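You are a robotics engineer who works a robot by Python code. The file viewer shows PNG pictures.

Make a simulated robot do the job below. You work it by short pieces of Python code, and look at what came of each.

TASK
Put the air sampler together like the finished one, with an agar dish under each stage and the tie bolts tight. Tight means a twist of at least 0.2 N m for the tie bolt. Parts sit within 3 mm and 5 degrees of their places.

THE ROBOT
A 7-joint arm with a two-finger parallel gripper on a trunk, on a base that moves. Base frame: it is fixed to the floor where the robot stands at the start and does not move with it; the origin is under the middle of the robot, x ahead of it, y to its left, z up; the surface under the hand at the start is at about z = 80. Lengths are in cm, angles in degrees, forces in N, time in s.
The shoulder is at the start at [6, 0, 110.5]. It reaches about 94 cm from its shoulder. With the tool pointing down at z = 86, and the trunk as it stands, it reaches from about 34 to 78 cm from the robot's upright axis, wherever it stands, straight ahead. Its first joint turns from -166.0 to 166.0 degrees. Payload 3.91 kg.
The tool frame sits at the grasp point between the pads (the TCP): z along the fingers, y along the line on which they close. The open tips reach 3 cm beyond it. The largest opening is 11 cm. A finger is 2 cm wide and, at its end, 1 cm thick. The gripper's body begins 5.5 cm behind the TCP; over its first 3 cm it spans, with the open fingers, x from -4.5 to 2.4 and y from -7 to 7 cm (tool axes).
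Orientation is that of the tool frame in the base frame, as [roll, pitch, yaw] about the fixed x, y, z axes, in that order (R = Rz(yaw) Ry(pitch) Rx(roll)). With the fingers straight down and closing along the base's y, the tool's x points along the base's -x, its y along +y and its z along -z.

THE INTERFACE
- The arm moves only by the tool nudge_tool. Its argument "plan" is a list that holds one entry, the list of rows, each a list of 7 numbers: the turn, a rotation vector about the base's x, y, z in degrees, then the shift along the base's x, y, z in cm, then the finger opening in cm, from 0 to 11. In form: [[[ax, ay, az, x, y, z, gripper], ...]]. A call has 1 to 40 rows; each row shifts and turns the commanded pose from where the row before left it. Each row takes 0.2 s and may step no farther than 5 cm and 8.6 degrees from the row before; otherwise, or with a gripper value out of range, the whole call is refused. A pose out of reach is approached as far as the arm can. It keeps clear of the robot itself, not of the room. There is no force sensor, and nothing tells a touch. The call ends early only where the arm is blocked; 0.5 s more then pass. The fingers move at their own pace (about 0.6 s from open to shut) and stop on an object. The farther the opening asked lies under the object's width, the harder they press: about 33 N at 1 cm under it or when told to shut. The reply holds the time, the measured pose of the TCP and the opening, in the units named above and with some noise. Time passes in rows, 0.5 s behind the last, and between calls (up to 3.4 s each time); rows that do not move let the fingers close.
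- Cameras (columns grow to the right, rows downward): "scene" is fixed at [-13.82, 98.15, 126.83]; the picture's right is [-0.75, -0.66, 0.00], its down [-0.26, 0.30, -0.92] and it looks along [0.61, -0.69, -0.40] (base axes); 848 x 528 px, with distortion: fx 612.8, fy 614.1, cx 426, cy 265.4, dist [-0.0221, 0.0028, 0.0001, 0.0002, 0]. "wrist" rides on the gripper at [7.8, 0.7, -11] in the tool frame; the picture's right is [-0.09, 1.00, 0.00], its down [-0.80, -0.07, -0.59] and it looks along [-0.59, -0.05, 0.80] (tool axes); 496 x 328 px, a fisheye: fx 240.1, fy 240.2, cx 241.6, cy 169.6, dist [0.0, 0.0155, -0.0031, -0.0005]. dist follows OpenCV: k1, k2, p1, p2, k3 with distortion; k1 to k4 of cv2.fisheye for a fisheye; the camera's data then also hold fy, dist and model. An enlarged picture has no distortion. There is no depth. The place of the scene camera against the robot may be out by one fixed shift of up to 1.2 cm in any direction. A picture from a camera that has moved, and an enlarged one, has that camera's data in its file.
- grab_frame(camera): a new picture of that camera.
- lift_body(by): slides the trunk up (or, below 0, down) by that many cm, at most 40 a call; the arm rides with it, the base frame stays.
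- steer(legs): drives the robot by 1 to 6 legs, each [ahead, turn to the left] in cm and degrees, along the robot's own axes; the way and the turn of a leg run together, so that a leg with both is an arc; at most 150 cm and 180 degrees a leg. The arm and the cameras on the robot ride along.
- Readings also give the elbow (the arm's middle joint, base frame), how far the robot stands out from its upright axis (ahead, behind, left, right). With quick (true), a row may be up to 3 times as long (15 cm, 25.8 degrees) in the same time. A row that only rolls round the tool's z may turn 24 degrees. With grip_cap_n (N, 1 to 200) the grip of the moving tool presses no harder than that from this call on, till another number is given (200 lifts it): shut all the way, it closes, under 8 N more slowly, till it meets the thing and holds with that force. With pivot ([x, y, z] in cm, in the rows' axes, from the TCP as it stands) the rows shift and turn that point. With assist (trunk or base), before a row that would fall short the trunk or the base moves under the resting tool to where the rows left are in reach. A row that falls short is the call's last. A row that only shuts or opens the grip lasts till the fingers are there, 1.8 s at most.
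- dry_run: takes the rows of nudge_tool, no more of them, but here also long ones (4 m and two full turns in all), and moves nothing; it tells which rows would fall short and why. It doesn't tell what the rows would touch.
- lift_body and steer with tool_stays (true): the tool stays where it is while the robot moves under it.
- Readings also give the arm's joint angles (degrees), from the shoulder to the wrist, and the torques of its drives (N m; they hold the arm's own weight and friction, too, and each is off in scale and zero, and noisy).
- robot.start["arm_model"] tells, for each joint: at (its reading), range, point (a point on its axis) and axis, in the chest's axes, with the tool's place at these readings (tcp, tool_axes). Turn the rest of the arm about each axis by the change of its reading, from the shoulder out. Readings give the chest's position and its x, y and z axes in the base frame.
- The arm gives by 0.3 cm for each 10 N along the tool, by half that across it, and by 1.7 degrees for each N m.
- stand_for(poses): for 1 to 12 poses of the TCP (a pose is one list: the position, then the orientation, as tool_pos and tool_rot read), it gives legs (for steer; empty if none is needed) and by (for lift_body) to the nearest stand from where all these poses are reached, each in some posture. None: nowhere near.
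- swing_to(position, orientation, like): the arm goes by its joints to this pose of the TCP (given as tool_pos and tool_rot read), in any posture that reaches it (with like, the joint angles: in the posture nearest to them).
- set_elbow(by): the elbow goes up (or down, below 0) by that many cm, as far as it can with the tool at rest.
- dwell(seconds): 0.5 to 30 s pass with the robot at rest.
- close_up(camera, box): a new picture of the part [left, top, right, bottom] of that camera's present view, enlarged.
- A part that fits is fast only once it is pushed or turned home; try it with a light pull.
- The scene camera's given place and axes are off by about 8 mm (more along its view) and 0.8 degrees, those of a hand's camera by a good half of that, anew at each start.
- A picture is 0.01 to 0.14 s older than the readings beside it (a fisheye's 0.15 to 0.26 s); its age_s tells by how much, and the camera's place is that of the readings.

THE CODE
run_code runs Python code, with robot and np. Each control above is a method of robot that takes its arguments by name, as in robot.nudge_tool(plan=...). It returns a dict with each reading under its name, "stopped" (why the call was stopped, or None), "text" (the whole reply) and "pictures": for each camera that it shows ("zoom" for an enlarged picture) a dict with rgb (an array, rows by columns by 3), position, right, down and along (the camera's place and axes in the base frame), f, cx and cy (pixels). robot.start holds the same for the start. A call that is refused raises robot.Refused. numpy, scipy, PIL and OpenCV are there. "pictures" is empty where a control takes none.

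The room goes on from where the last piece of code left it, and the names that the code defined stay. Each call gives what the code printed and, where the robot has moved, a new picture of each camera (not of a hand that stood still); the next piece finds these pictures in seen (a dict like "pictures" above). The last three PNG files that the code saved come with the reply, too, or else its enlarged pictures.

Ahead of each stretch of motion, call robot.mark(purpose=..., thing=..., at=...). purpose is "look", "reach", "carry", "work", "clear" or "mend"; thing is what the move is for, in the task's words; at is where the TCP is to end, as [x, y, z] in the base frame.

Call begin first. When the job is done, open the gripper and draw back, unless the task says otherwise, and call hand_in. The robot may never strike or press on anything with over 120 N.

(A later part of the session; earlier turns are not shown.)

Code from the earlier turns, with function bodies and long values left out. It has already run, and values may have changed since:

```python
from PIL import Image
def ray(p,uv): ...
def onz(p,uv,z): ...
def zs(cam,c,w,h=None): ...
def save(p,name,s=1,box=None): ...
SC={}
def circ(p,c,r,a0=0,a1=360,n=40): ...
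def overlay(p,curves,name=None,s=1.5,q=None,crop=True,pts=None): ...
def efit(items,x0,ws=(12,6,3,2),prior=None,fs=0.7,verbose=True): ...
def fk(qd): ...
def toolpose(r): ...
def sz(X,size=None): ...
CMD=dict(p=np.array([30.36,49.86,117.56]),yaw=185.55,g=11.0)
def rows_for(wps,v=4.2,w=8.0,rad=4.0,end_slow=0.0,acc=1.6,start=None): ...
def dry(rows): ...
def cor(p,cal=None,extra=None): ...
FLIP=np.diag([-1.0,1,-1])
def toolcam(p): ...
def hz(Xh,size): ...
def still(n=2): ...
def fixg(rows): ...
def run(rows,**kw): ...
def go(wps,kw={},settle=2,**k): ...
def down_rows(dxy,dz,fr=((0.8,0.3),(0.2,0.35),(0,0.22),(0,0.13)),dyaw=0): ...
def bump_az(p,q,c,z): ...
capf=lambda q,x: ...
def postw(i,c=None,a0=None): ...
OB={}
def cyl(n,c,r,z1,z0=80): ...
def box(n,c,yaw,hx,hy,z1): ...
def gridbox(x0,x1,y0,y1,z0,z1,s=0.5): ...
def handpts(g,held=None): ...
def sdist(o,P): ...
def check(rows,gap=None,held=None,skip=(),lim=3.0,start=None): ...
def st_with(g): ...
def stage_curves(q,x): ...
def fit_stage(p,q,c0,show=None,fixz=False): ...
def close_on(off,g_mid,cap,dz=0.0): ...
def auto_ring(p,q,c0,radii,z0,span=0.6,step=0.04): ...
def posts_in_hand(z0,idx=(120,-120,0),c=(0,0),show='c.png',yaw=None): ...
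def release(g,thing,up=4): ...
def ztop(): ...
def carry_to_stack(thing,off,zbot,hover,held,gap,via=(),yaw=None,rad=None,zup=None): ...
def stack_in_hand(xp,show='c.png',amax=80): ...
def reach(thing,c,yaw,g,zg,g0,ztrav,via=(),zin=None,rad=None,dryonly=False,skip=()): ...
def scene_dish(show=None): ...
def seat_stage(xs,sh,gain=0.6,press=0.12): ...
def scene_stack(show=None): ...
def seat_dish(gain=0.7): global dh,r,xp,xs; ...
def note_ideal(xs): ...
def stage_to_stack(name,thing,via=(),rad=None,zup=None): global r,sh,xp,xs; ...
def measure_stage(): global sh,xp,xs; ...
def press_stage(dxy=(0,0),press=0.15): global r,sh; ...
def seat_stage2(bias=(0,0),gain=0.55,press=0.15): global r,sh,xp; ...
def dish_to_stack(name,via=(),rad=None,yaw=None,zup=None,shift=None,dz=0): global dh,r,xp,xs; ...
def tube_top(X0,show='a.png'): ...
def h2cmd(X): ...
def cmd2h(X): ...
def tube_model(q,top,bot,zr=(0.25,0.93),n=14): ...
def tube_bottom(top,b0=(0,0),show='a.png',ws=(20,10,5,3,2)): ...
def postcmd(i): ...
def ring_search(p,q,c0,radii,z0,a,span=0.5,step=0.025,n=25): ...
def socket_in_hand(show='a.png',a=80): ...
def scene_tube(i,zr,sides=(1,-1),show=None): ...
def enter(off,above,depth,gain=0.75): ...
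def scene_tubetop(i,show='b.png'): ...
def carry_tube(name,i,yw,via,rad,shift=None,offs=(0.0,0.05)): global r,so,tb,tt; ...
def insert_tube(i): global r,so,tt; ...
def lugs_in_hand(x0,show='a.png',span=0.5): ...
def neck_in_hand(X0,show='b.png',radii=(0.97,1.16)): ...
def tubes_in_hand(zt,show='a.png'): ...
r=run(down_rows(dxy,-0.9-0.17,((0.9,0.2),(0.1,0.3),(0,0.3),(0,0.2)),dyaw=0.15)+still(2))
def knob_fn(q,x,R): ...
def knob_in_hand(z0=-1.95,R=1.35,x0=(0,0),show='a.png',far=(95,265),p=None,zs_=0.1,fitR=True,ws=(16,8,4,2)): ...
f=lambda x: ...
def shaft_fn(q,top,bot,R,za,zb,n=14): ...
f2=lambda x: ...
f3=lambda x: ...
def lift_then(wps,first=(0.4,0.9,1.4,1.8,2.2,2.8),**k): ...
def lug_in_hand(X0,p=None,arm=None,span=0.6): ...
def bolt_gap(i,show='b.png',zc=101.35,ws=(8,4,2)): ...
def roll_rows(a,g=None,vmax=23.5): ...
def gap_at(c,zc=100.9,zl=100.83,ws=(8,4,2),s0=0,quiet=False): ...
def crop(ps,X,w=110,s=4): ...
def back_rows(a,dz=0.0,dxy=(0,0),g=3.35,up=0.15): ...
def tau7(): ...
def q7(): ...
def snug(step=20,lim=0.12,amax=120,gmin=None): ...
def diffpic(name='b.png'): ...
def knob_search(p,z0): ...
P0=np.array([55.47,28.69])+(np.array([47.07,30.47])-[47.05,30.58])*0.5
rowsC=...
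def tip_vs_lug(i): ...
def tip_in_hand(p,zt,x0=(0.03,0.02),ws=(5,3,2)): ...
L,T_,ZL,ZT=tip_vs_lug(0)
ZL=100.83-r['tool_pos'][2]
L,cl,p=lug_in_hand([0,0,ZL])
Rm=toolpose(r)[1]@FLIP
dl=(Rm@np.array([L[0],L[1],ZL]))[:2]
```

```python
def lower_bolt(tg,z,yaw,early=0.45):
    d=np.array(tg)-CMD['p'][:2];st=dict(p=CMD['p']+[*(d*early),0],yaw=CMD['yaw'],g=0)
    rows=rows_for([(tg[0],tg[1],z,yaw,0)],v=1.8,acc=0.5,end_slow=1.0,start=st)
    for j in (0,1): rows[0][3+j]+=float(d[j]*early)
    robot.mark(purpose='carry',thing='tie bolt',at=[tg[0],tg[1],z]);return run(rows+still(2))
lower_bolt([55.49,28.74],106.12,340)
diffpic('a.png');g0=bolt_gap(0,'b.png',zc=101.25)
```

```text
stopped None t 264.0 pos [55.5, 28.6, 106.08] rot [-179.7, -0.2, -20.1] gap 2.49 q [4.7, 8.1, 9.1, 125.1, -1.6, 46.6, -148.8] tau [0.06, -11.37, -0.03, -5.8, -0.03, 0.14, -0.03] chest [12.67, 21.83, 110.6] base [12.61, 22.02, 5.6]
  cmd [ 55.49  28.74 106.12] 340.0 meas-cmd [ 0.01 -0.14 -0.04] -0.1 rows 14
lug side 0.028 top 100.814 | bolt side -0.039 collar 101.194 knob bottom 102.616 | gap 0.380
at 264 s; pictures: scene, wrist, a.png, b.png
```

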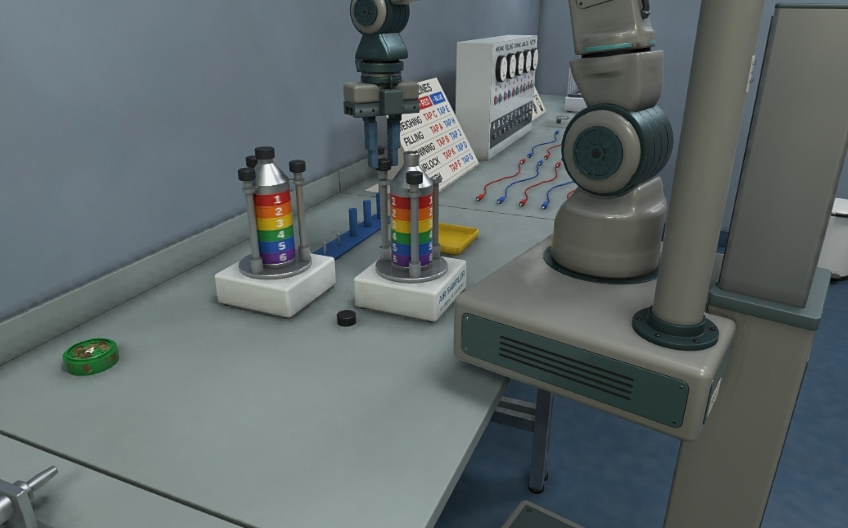

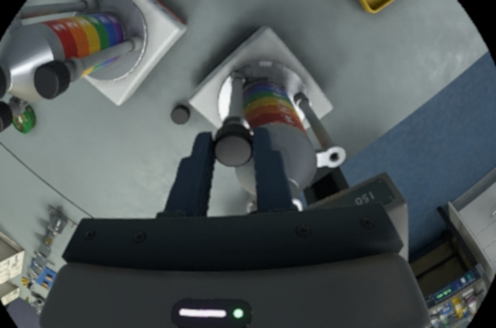

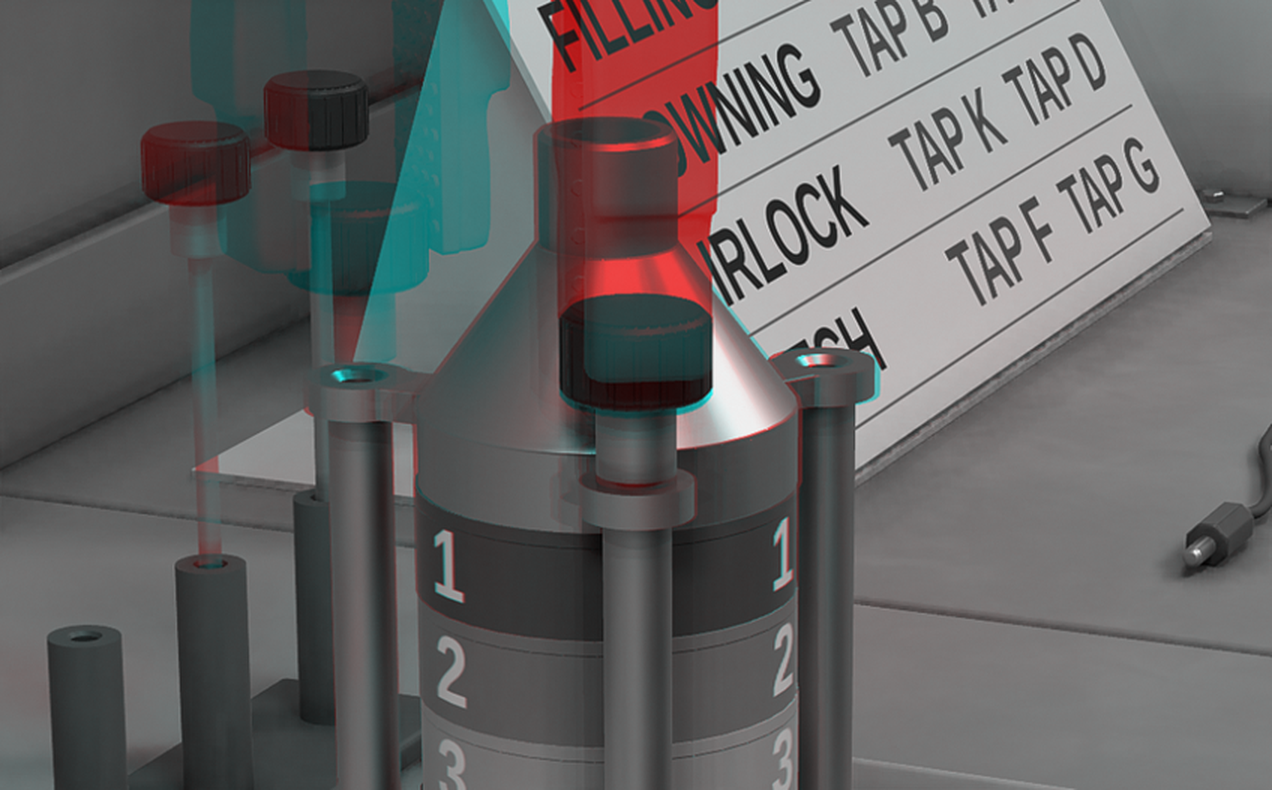

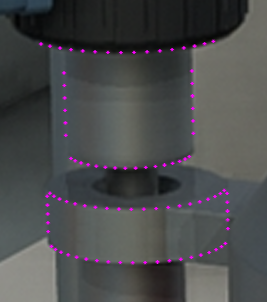

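```python
robot.mark(purpose='work',thing='tie bolt',at=list(CMD['p']))
run(roll_rows(-275,0)+still(1))
g1=bolt_gap(0,'b.png',zc=101.12);save(hz([0,0,-3],7),'c.png')
```

```text
stopped None t 267.0 pos [55.45, 28.7, 105.97] rot [-179.8, -0.4, 64.7] gap 2.49 q [-20.1, 8.5, -17.7, 125.0, 4.1, 46.8, 120.6] tau [0.29, -11.04, -0.89, -5.77, -0.17, 0.5, 0.01] chest [12.69, 21.85, 110.6] base [12.62, 22.02, 5.6]
  cmd [ 55.49  28.74 106.12] 65.0 meas-cmd [-0.04 -0.04 -0.15] -0.3 rows 14
lug side 0.031 top 100.809 | bolt side -0.045 collar 101.111 knob bottom 102.538 | gap 0.302
at 267 s; pictures: scene, wrist, b.png, c.png
```

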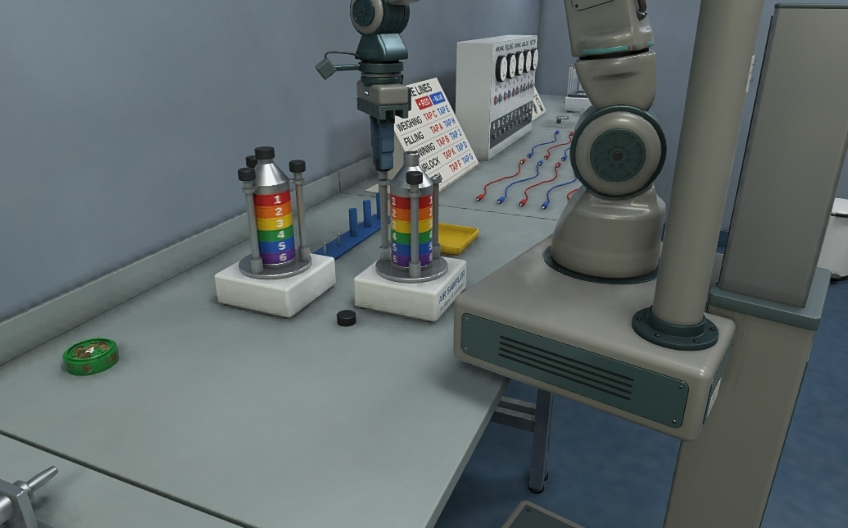

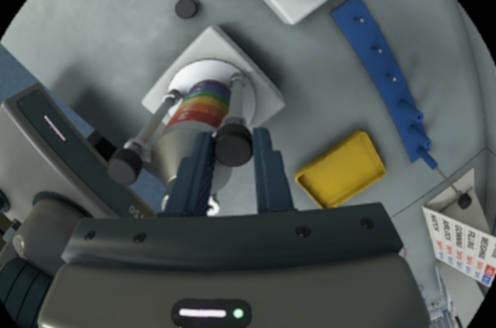

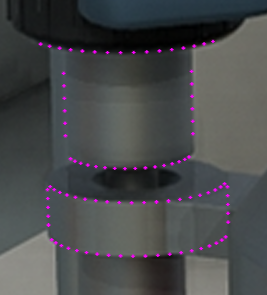

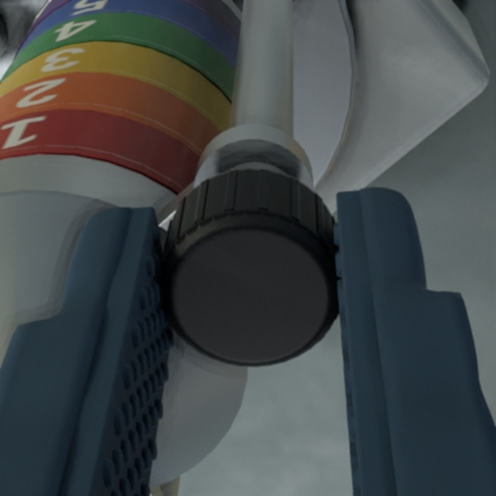

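```python
for n in range(3):
    run(back_rows(262,dz=0.05 if n==0 else 0,dxy=(0,-0.03) if n==0 else (0,0),up=0.2)+roll_rows(-262,0),grip_cap_n=25)
    g=gap_at(postw(0),101.04-0.072*n,s0=-0.03)
    if r['stopped']: break
Image.fromarray(gap_at.im).save('b.png');diffpic('a.png')
```

```text
stopped None t 274.1 pos [55.46, 28.7, 105.95] rot [-179.7, -0.2, 64.9] gap 2.48 q [-23.2, 8.6, -21.0, 124.9, 4.6, 47.1, 119.9] tau [0.46, -11.66, -1.12, -7.52, -0.35, 0.39, 0.0] chest [12.73, 21.97, 110.55] base [12.61, 22.02, 5.6]
  cmd [ 55.49  28.71 106.17] 65.0 meas-cmd [-0.03 -0.01 -0.22] -0.1 rows 29
lug side -0.034 top 100.819 | knob bottom 102.471 | gap 0.227
stopped None t 281.0 pos [55.46, 28.69, 105.93] rot [-179.7, -0.1, 64.9] gap 2.47 q [-20.5, 8.7, -18.1, 124.8, 4.0, 47.2, 120.5] tau [0.81, -12.07, -1.0, -8.4, -0.13, -0.21, -0.03] chest [12.69, 21.95, 110.55] base [12.61, 22.02, 5.6]
  cmd [ 55.49  28.71 106.17] 65.0 meas-cmd [-0.03 -0.02 -0.24] -0.1 rows 29
lug side -0.033 top 100.819 | knob bottom 102.397 | gap 0.153
stopped None t 287.9 pos [55.46, 28.72, 105.92] rot [-179.8, -0.5, 64.8] gap 2.47 q [-22.8, 8.6, -20.8, 125.0, 4.9, 46.9, 119.7] tau [1.5, -11.93, -2.51, -6.93, -0.69, 0.48, 0.03] chest [12.74, 21.99, 110.53] base [12.62, 22.02, 5.6]
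  cmd [ 55.49  28.71 106.17] 65.0 meas-cmd [-0.03  0.01 -0.25] -0.2 rows 29
lug side -0.016 top 100.820 | knob bottom 102.326 | gap 0.081
at 288 s; pictures: scene, wrist, b.png, a.png
```

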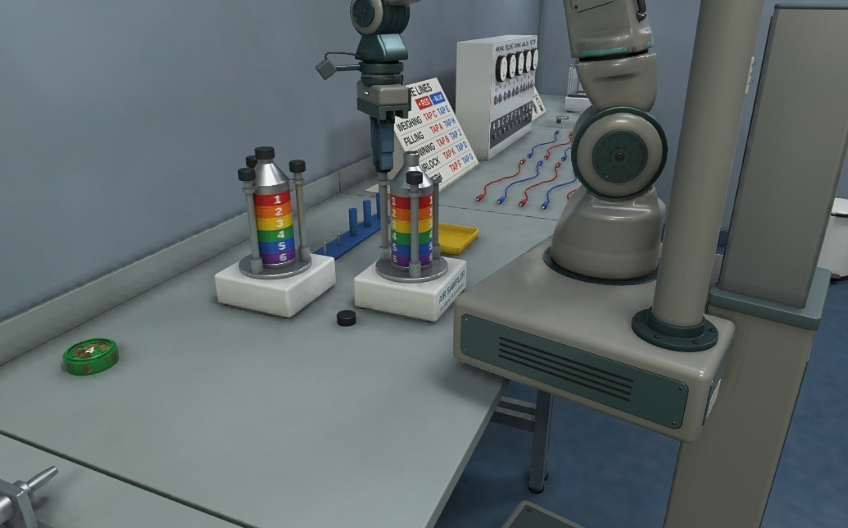

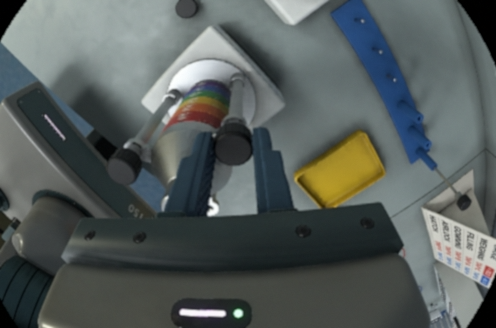

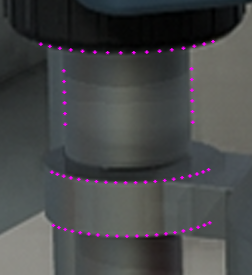

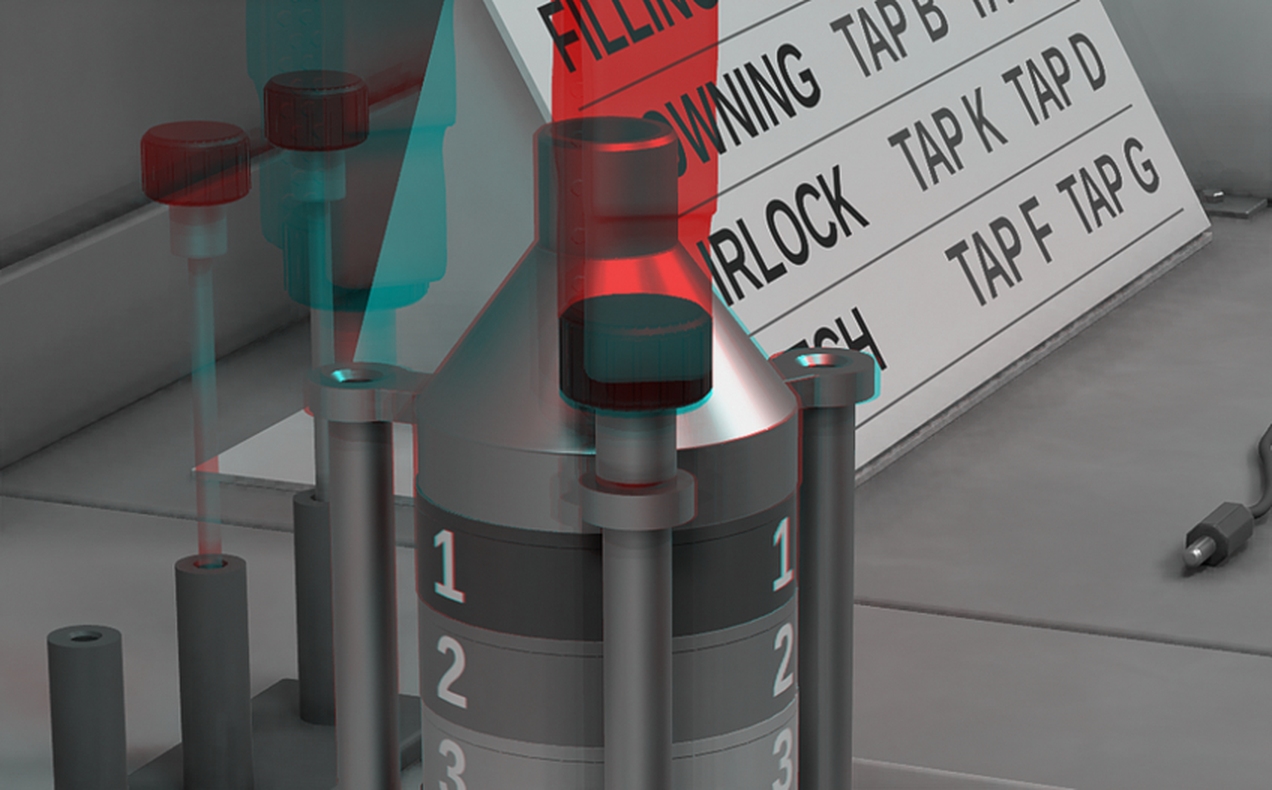

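```python
run(back_rows(280,dz=-0.03,dxy=(0,0.06),up=0.2)+roll_rows(-228,0),grip_cap_n=25)
g=gap_at(postw(0),100.84,s0=-0.03,ws=(5,3,2));Image.fromarray(gap_at.im).save('b.png');diffpic('a.png')
KN={1:np.array([47.07,30.50]),0:CMD['p'][:2].copy()}
cyl('knob0',postw(0),1.33,103.9)
c=np.array([84.5,0.99]);st=st_with(3.35);p0=CMD['p'].copy()
rows=rows_for([(p0[0],p0[1],110.5,CMD['yaw']+2,3.4),(c[0],c[1],107.0,232,4.6),(c[0],c[1],99.97,238,4.6)],start=st,rad=[2.0,4],end_slow=0.5)
check(rows,start=st);print(len(rows));dry(rows)
```

```text
stopped None t 294.8 pos [55.45, 28.67, 105.96] rot [-179.7, 0.0, 116.9] gap 2.45 q [-20.2, 8.7, -17.5, 124.7, 3.4, 47.4, 69.1] tau [-0.21, -10.93, -0.48, -6.95, 0.05, 0.05, -0.02] chest [12.7, 21.93, 110.57] base [12.61, 22.02, 5.6]
  cmd [ 55.49  28.77 106.14] 117.0 meas-cmd [-0.04 -0.1  -0.18] -0.1 rows 28
lug side -0.008 top 100.825 | knob bottom 102.263 | gap 0.013
clearance {'knob0': (0.15, 0), 'neck': (0.51, 0), 'b3': (0.55, 19), 'cone9': (0.73, 0), 'cone8': (0.74, 0), 'cone10': (0.83, 0), 'cone7': (0.88, 0), 'cone11': (1.01, 0), 'cone6': (1.09, 0), 'cone12': (1.2, 0), 'cone5': (1.34, 0), 'cone4': (1.59, 0), 'cone3': (1.84, 0), 'cone2': (2.09, 0), 'cone1': (2.34, 0), 'cone0': (2.59, 0), 'lug0': (2.63, 0)}
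20
every row is in reach
at 295 s; pictures: scene, wrist, b.png, a.png
```

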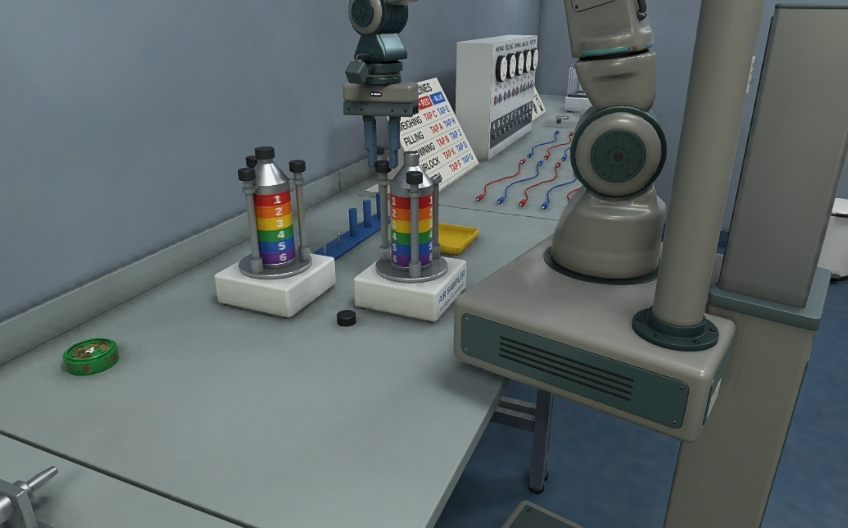

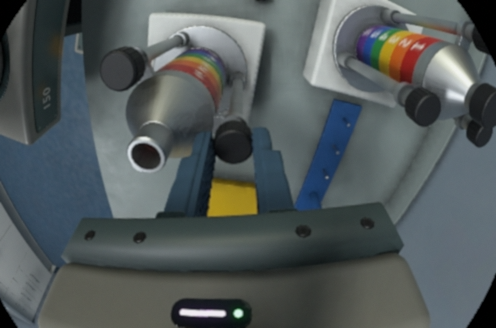

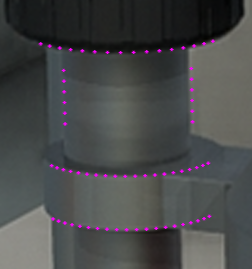

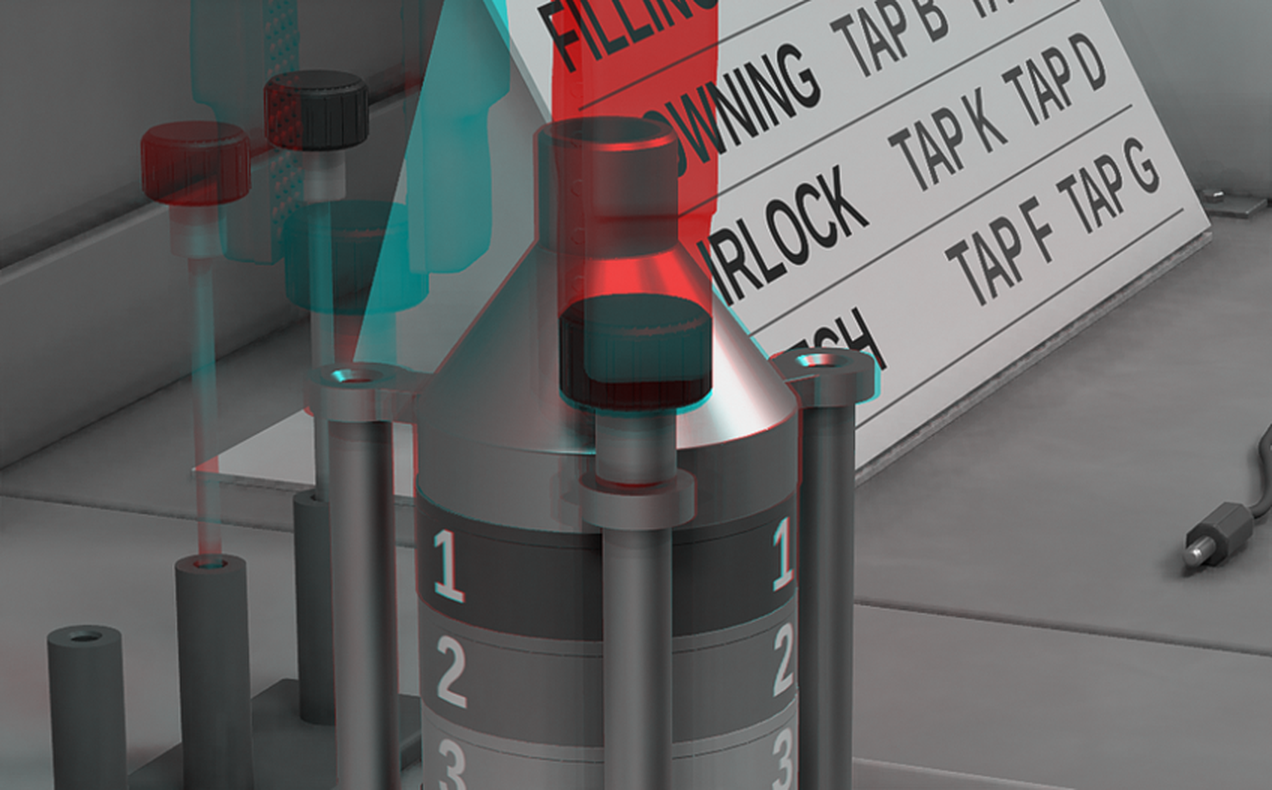

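```python
qb=cor(SC['boltsT']);A1=onz(qb,[805,395],80.4)[0];A2=onz(qb,[527,312],80.4)[0];print(A1,A2)
S=robot.grab_frame(camera='scene')['pictures']['scene'];qs=cor(S)
pz=zs('scene',[385,100],142);save(pz,'a.png')
n=np.cross(A2-A1,[0,0,1]);n/=np.linalg.norm(n)
d=ray(qs,[375,92])[0];t=((A1-qs['position'])@n)/(d@n);print('top corner',qs['position']+t*d,'plane distance from b3',(np.array([84.4,0.85,90])-A1)@n,n)
```

```text
[ 87.856 -21.284  80.4  ] [106.979 -23.11   80.4  ]
top corner [109.05  -23.308 105.536] plane distance from b3 -21.705385688291667 [-0.095 -0.995  0.   ]
at 295 s; pictures: a.png
```

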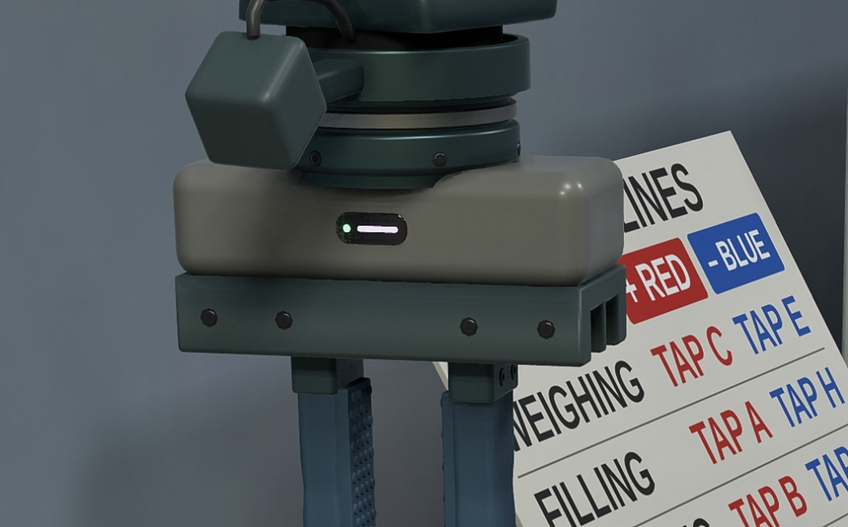

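```python
release(3.35,'tie bolt',4.4)
robot.mark(purpose='reach',thing='tie bolt',at=[c[0],c[1],99.97])
run(rows+still(2))
p=hz([0,0,-2.3],5);z0=97.73-r['tool_pos'][2];k=knob_in_hand(z0=z0,R=1.3,x0=knob_search(p,z0),p=p,ws=(6,4,2))
save(sz([84.3,0.9,97.5]),'b.png')
```

```text
stopped None t 295.3 pos [55.45, 28.67, 105.95] rot [-179.7, 0.0, 116.9] gap 3.35 q [-20.2, 8.7, -17.5, 124.7, 3.4, 47.3, 69.2] tau [0.25, -10.95, -0.29, -7.29, 0.05, 0.06, -0.09] chest [12.7, 21.93, 110.57] base [12.61, 22.02, 5.6]
  cmd [ 55.49  28.77 106.14] 117.0 meas-cmd [-0.04 -0.1  -0.19] -0.1 rows 1
stopped None t 299.9 pos [84.44, 0.72, 99.85] rot [-179.8, -0.2, -121.9] gap 4.66 q [23.7, 59.5, -0.1, 46.8, -0.1, 73.5, -76.2] tau [0.56, -26.97, -0.26, -9.0, 0.04, -0.01, -0.05] chest [12.71, 21.92, 110.57] base [12.61, 22.02, 5.6]
  cmd [84.5   0.99 99.97] 238.0 meas-cmd [-0.06 -0.27 -0.12] 0.1 rows 22
fit [(0.27, 32, 36), (0.4, 24, 26)]
knob [-0.003  0.042 -2.117  1.314]
at 300 s; pictures: scene, wrist, a.png, b.png
```

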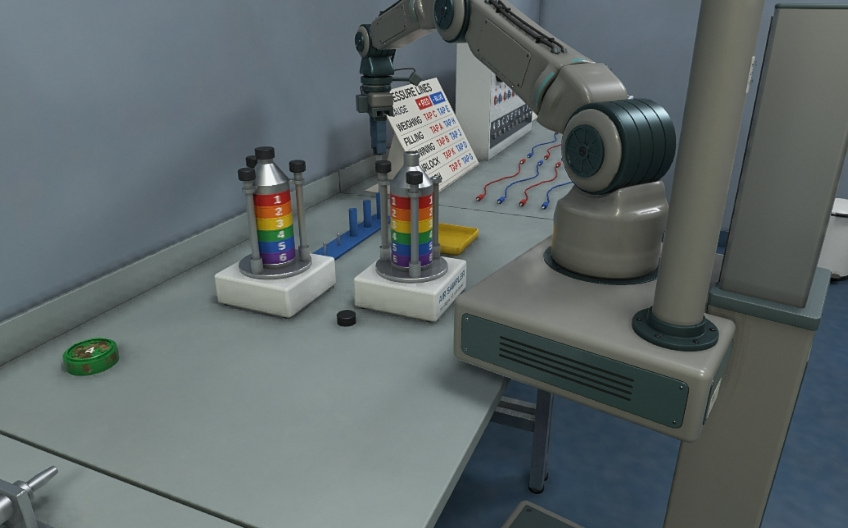

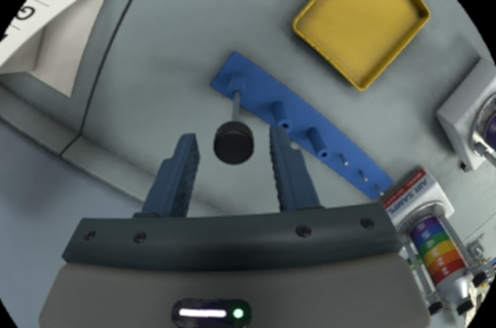

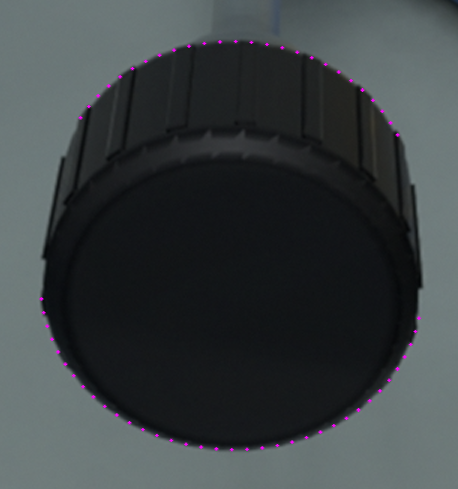

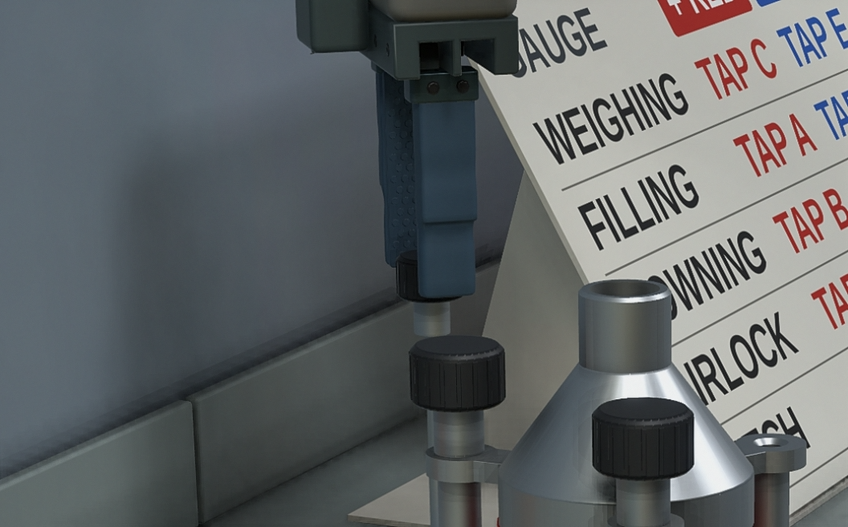

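```python
close_on(np.array([-0.04,0.03]),3.4,25,dz=-0.12)
k=knob_in_hand(z0=-1.9,R=1.3,x0=(0,0),far=(135,225),ws=(8,4,2),show=None)
assert 2.3<r['finger_gap']<2.65 and abs(k[0])<0.15
OB.pop('b3',None);p0=CMD['p'].copy();P2=np.array([49.64,22.27])
rowsC=lift_then([(p0[0],p0[1],116,CMD['yaw'],0),(62,14.0,125.0,285,0),(P2[0],P2[1],125.0,308,0),(P2[0],P2[1],121.5,310,0)],rad=[4,7,2.5],end_slow=0.5)
print(len(rowsC));check(rowsC,gap=2.6,held=[(0.3,-19.0,-3)],lim=5)
robot.mark(purpose='carry',thing='tie bolt',at=[P2[0],P2[1],121.5])
run(rowsC+still(3))
L,T_,ZL,ZT=tip_vs_lug(2);save(hz([0,0,ZL],4),'c.png',1.5)
```

```text
stopped None t 301.0 pos [84.45, 0.73, 99.67] rot [-179.8, -0.2, -121.9] gap 2.44 q [23.8, 59.4, -0.1, 47.4, -0.1, 73.1, -76.3] tau [-0.67, -27.11, -0.2, -8.63, -0.03, 0.06, 0.02] chest [12.71, 21.92, 110.57] base [12.61, 22.02, 5.6]
  cmd [84.453  0.972 99.85 ] 238.0 meas-cmd [-0.003 -0.242 -0.18 ] 0.1 rows 2
fit [(0.15, 36, 36), (0.42, 24, 26)]
knob [-0.086  0.02  -1.898  1.306]
21
clearance {'lug2': (1.65, 20), 'cone2': (1.82, 20), 'cone3': (1.83, 20), 'cone1': (1.86, 20), 'cone4': (1.89, 20), 'cone0': (1.95, 20), 'cone5': (2.01, 20), 'cone6': (2.16, 20), 'tube2': (2.25, 20), 'cone7': (2.34, 20), 'cone8': (2.52, 20), 'cone9': (2.71, 20), 'stack': (2.88, 20), 'cone10': (2.89, 19), 'cone11': (3.08, 20), 'neck': (3.27, 20), 'cone12': (3.27, 20)}
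stopped None t 306.1 pos [49.55, 22.06, 121.26] rot [-180.0, 0.0, -49.7] gap 2.44 q [20.9, -11.3, 12.4, 118.1, 2.6, 72.9, -134.3] tau [-0.42, -6.04, -0.63, -8.62, -0.07, -0.06, -0.04] chest [12.7, 21.93, 110.57] base [12.61, 22.02, 5.6]
  cmd [ 49.64  22.27 121.5 ] 310.0 meas-cmd [-0.09 -0.21 -0.24] 0.3 rows 24
fit [(0.18, 36, 36), (0.49, 22, 26)]
knob [-0.084  0.02  -1.898  1.307]
fit [(0.05, 36, 36)]
fit [(0.56, 13, 14), (0.6, 14, 14), (0.15, 14, 14)]
lug [0.034 0.054 0.491] tip [0.021 0.028] off [0.013 0.026] above 1.6900000000000084
at 306 s; pictures: scene, wrist, a.png, b.png, c.png
```

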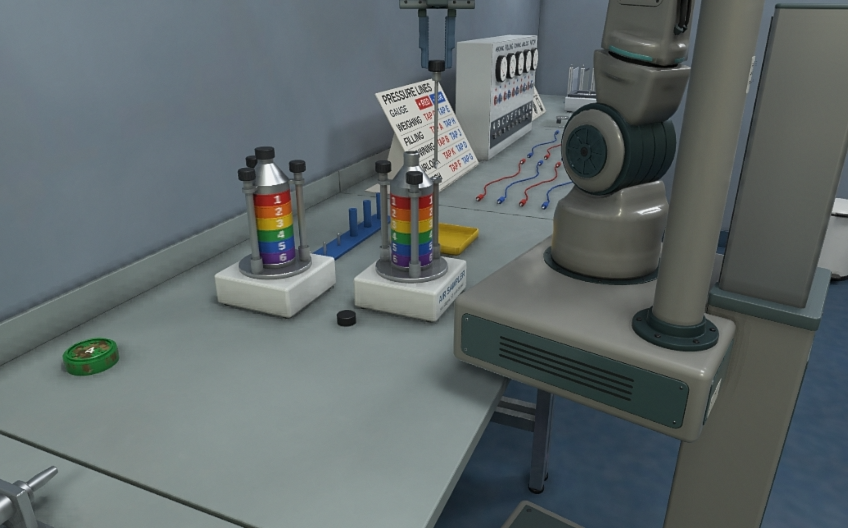

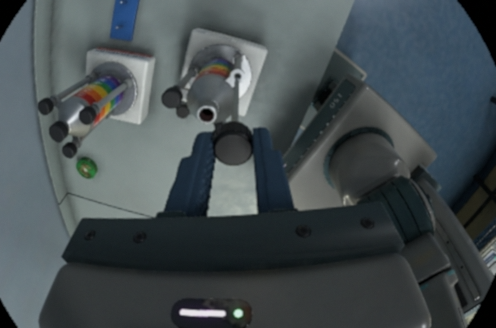

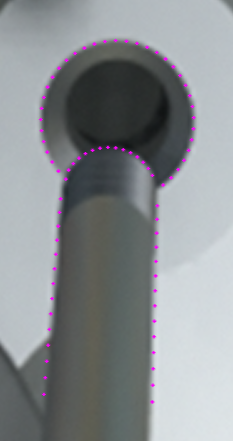

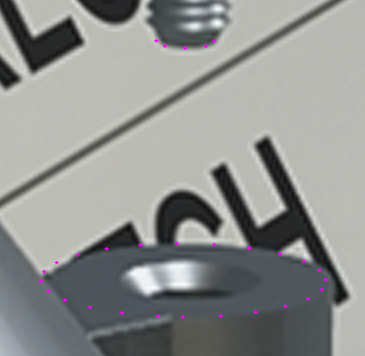

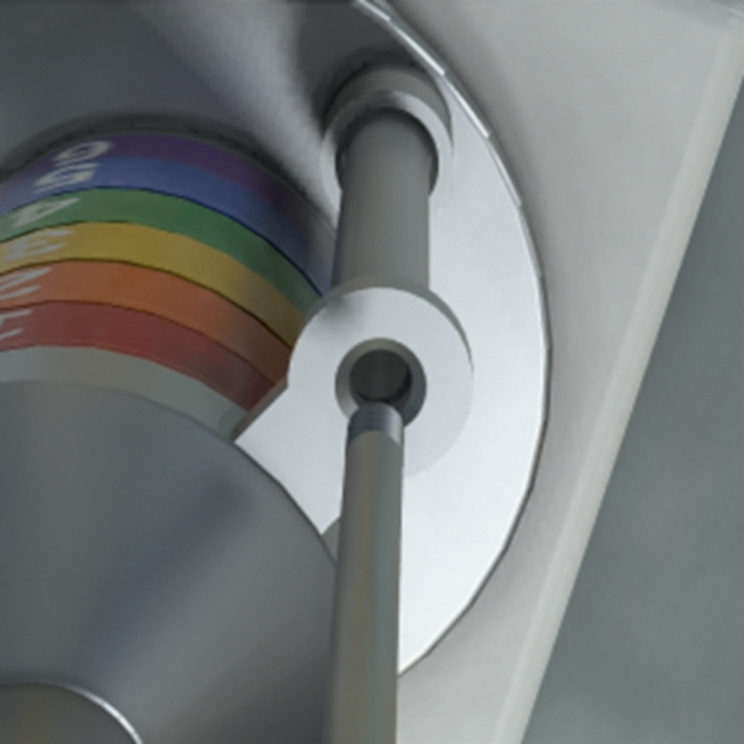

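```python
robot.mark(purpose='carry',thing='tie bolt',at=[49.66,22.29,118.6])
enter(np.array([0.013,-0.03]),1.69,1.2,gain=0.8)
ZL=100.83-r['tool_pos'][2]
L,cl,p=lug_in_hand([0,0,ZL]);save(p,'a.png');diffpic()
k=knob_in_hand(z0=-1.9,R=1.3,far=(135,225),ws=(8,4,2),show=None)
Rm=toolpose(r)[1]@FLIP;dl=(Rm@np.array([L[0],L[1],ZL]))[:2];print('lug in hand',L,'world shift',dl,CMD['p'][:2]+dl)
```

```text
stopped None t 308.1 pos [49.62, 21.98, 118.53] rot [-180.0, 0.0, -49.6] gap 2.44 q [20.5, -10.3, 12.3, 122.0, 2.4, 68.1, -134.1] tau [0.09, -6.67, -0.41, -8.8, -0.01, 0.04, -0.03] chest [12.7, 21.93, 110.57] base [12.61, 22.02, 5.6]
  cmd [ 49.652  22.293 118.61 ] 310.0 meas-cmd [-0.032 -0.313 -0.08 ] 0.4 rows 10
fit [(0.11, 36, 36)]
fit [(0.14, 35, 36), (0.44, 21, 26)]
knob [-0.084  0.02  -1.898  1.307]
lug in hand [0.09  0.045 0.493] world shift [-0.093  0.04 ] [49.559 22.333]
at 308 s; pictures: scene, wrist, a.png, b.png
```

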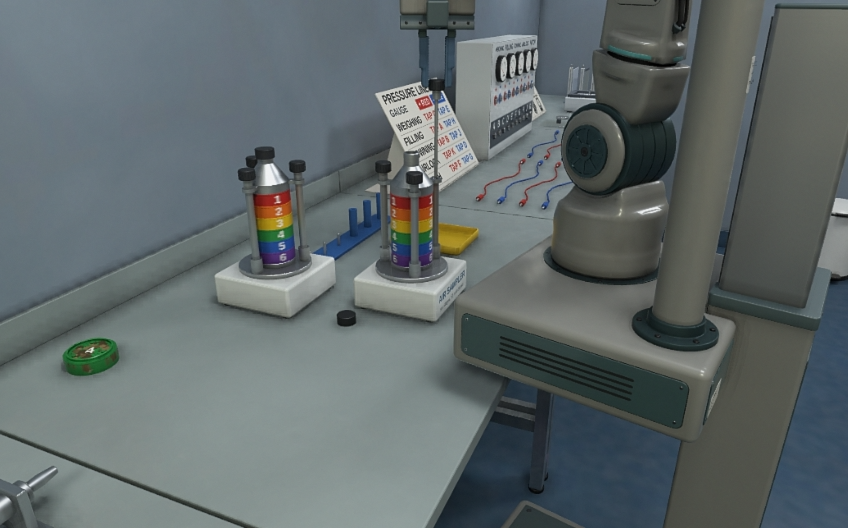

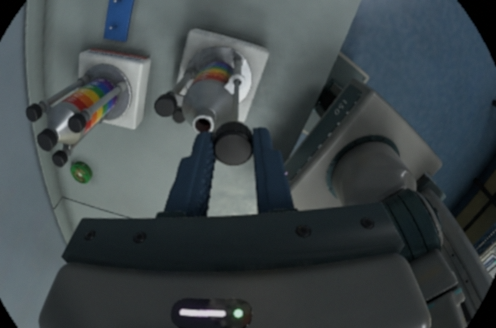

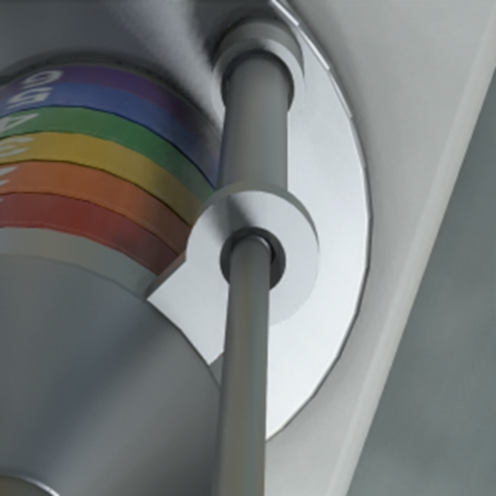

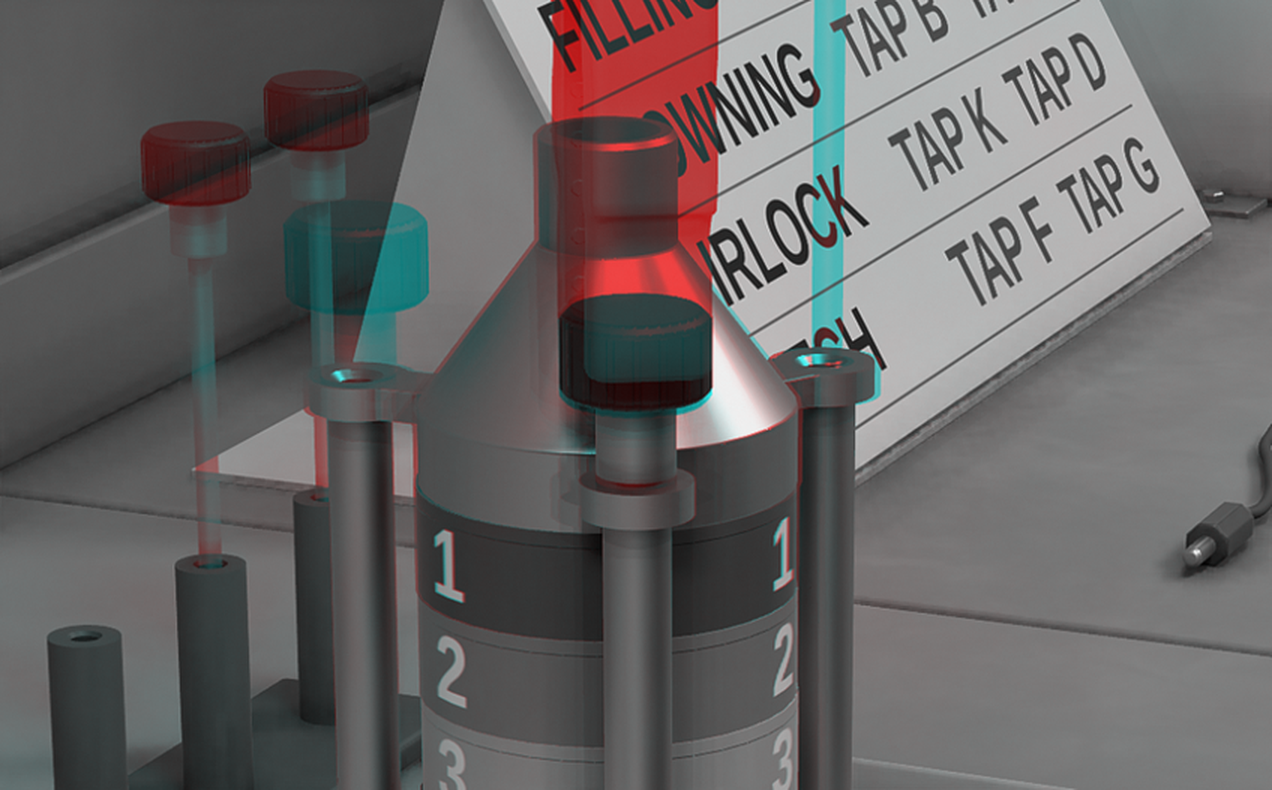

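```python
lower_bolt([49.65,22.26],106.12,326,early=0.2)
g0=gap_at(postw(2),101.2);Image.fromarray(gap_at.im).save('a.png')
if abs(g0[3]-102.62)<0.1:
    robot.mark(purpose='work',thing='tie bolt',at=list(CMD['p']))
    run(roll_rows(-281,0)+still(1))
    g1=gap_at(postw(2),101.12);Image.fromarray(gap_at.im).save('b.png');diffpic('c.png')
```

```text
stopped None t 310.8 pos [49.7, 22.12, 106.22] rot [179.9, 0.0, -34.0] gap 2.44 q [17.9, -0.4, 11.6, 135.3, 0.2, 45.2, -146.8] tau [1.22, -8.48, -0.93, -7.02, -0.38, -0.18, -0.07] chest [12.69, 21.97, 110.57] base [12.61, 22.02, 5.6]
  cmd [ 49.65  22.26 106.12] 326.0 meas-cmd [ 0.05 -0.14  0.1 ] 0.0 rows 13
lug side -0.005 top 100.830 | knob bottom 102.616 | gap 0.361
stopped None t 313.8 pos [49.61, 22.04, 106.04] rot [-179.8, -0.2, 45.0] gap 2.44 q [16.4, -0.4, 10.0, 135.4, 0.4, 45.0, 133.9] tau [-0.07, -8.62, -0.07, -7.7, -0.05, 0.06, -0.03] chest [12.71, 21.93, 110.56] base [12.61, 22.02, 5.6]
  cmd [ 49.65  22.26 106.12] 45.0 meas-cmd [-0.04 -0.22 -0.08] -0.0 rows 14
lug side -0.007 top 100.828 | knob bottom 102.541 | gap 0.288
at 314 s; pictures: scene, wrist, a.png, b.png, c.png
```

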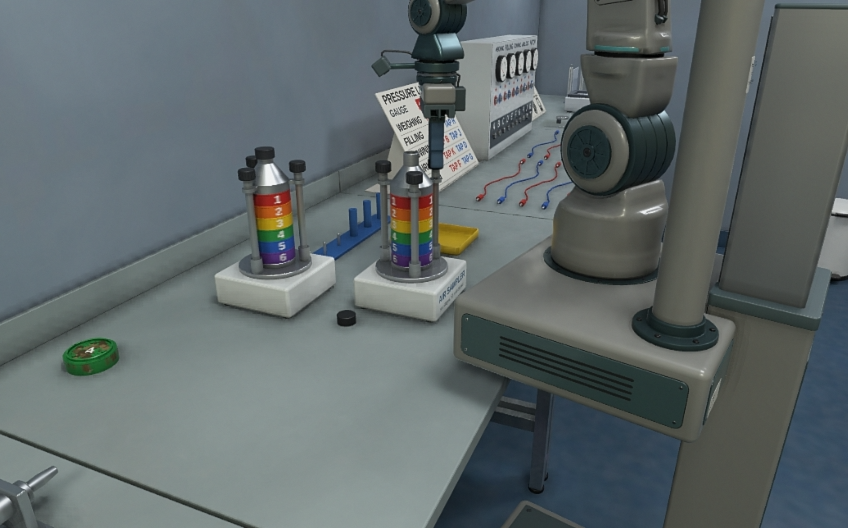

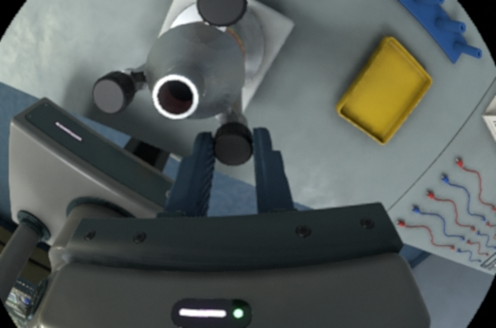

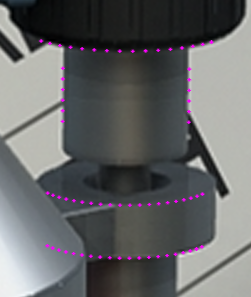

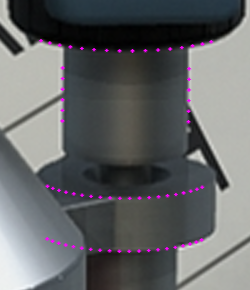

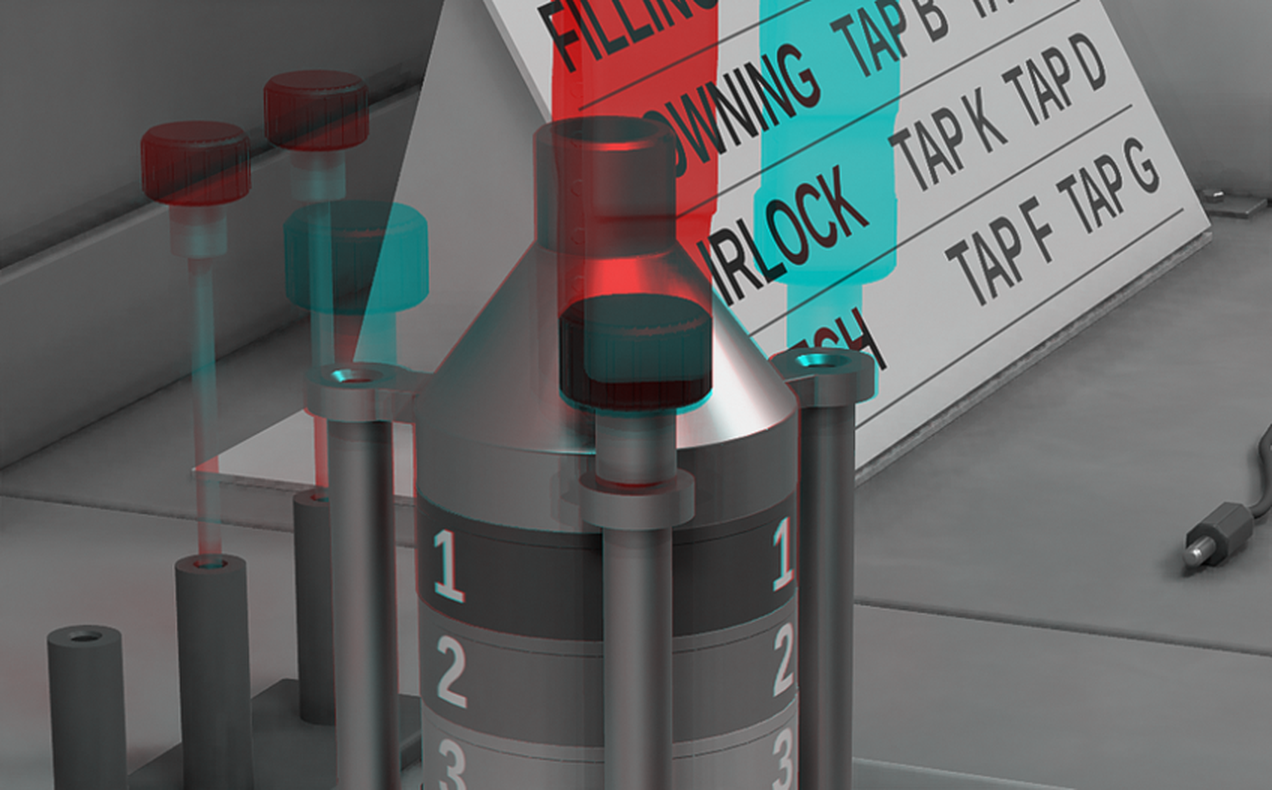

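```python
for n in range(3):
    run(back_rows(272 if n==0 else 285,dz=0.03 if n==0 else 0,up=0.2)+roll_rows(-285,0),grip_cap_n=25)
    g=gap_at(postw(2),101.04-0.078*n,ws=(5,3,2))
    if r['stopped']: break
Image.fromarray(gap_at.im).save('b.png');PRE=diffpic('a.png')
```

```text
stopped None t 321.6 pos [49.63, 22.05, 106.02] rot [-179.8, -0.2, 32.1] gap 2.49 q [11.4, -0.3, 5.1, 135.3, 0.3, 45.0, 146.9] tau [1.07, -10.72, -0.66, -9.83, -0.2, -0.2, -0.1] chest [12.71, 21.93, 110.57] base [12.61, 22.02, 5.6]
  cmd [ 49.65  22.26 106.15] 32.0 meas-cmd [-0.02 -0.21 -0.13] 0.1 rows 30
lug side -0.006 top 100.826 | knob bottom 102.462 | gap 0.211
stopped None t 329.3 pos [49.76, 22.07, 106.27] rot [-179.9, -0.3, 32.2] gap 2.47 q [8.1, -0.5, 1.8, 135.2, 0.3, 45.2, 146.9] tau [0.04, -8.74, -0.28, -6.87, 0.06, -0.08, -0.11] chest [12.7, 21.93, 110.57] base [12.61, 22.02, 5.6]
  cmd [ 49.65  22.26 106.15] 32.0 meas-cmd [ 0.11 -0.19  0.12] 0.2 rows 31
lug side -0.004 top 100.827 | knob bottom 102.382 | gap 0.130
stopped None t 336.8 pos [49.67, 22.15, 105.95] rot [-180.0, -0.3, 32.0] gap 2.45 q [6.0, -0.4, -0.4, 135.4, 0.3, 44.8, 147.0] tau [1.38, -9.18, -0.97, -7.55, -0.4, 0.01, -0.01] chest [12.72, 21.97, 110.57] base [12.61, 22.02, 5.6]
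  cmd [ 49.65  22.26 106.15] 32.0 meas-cmd [ 0.02 -0.11 -0.2 ] -0.0 rows 31
lug side -0.002 top 100.826 | knob bottom 102.303 | gap 0.053
at 337 s; pictures: scene, wrist, b.png, a.png
```

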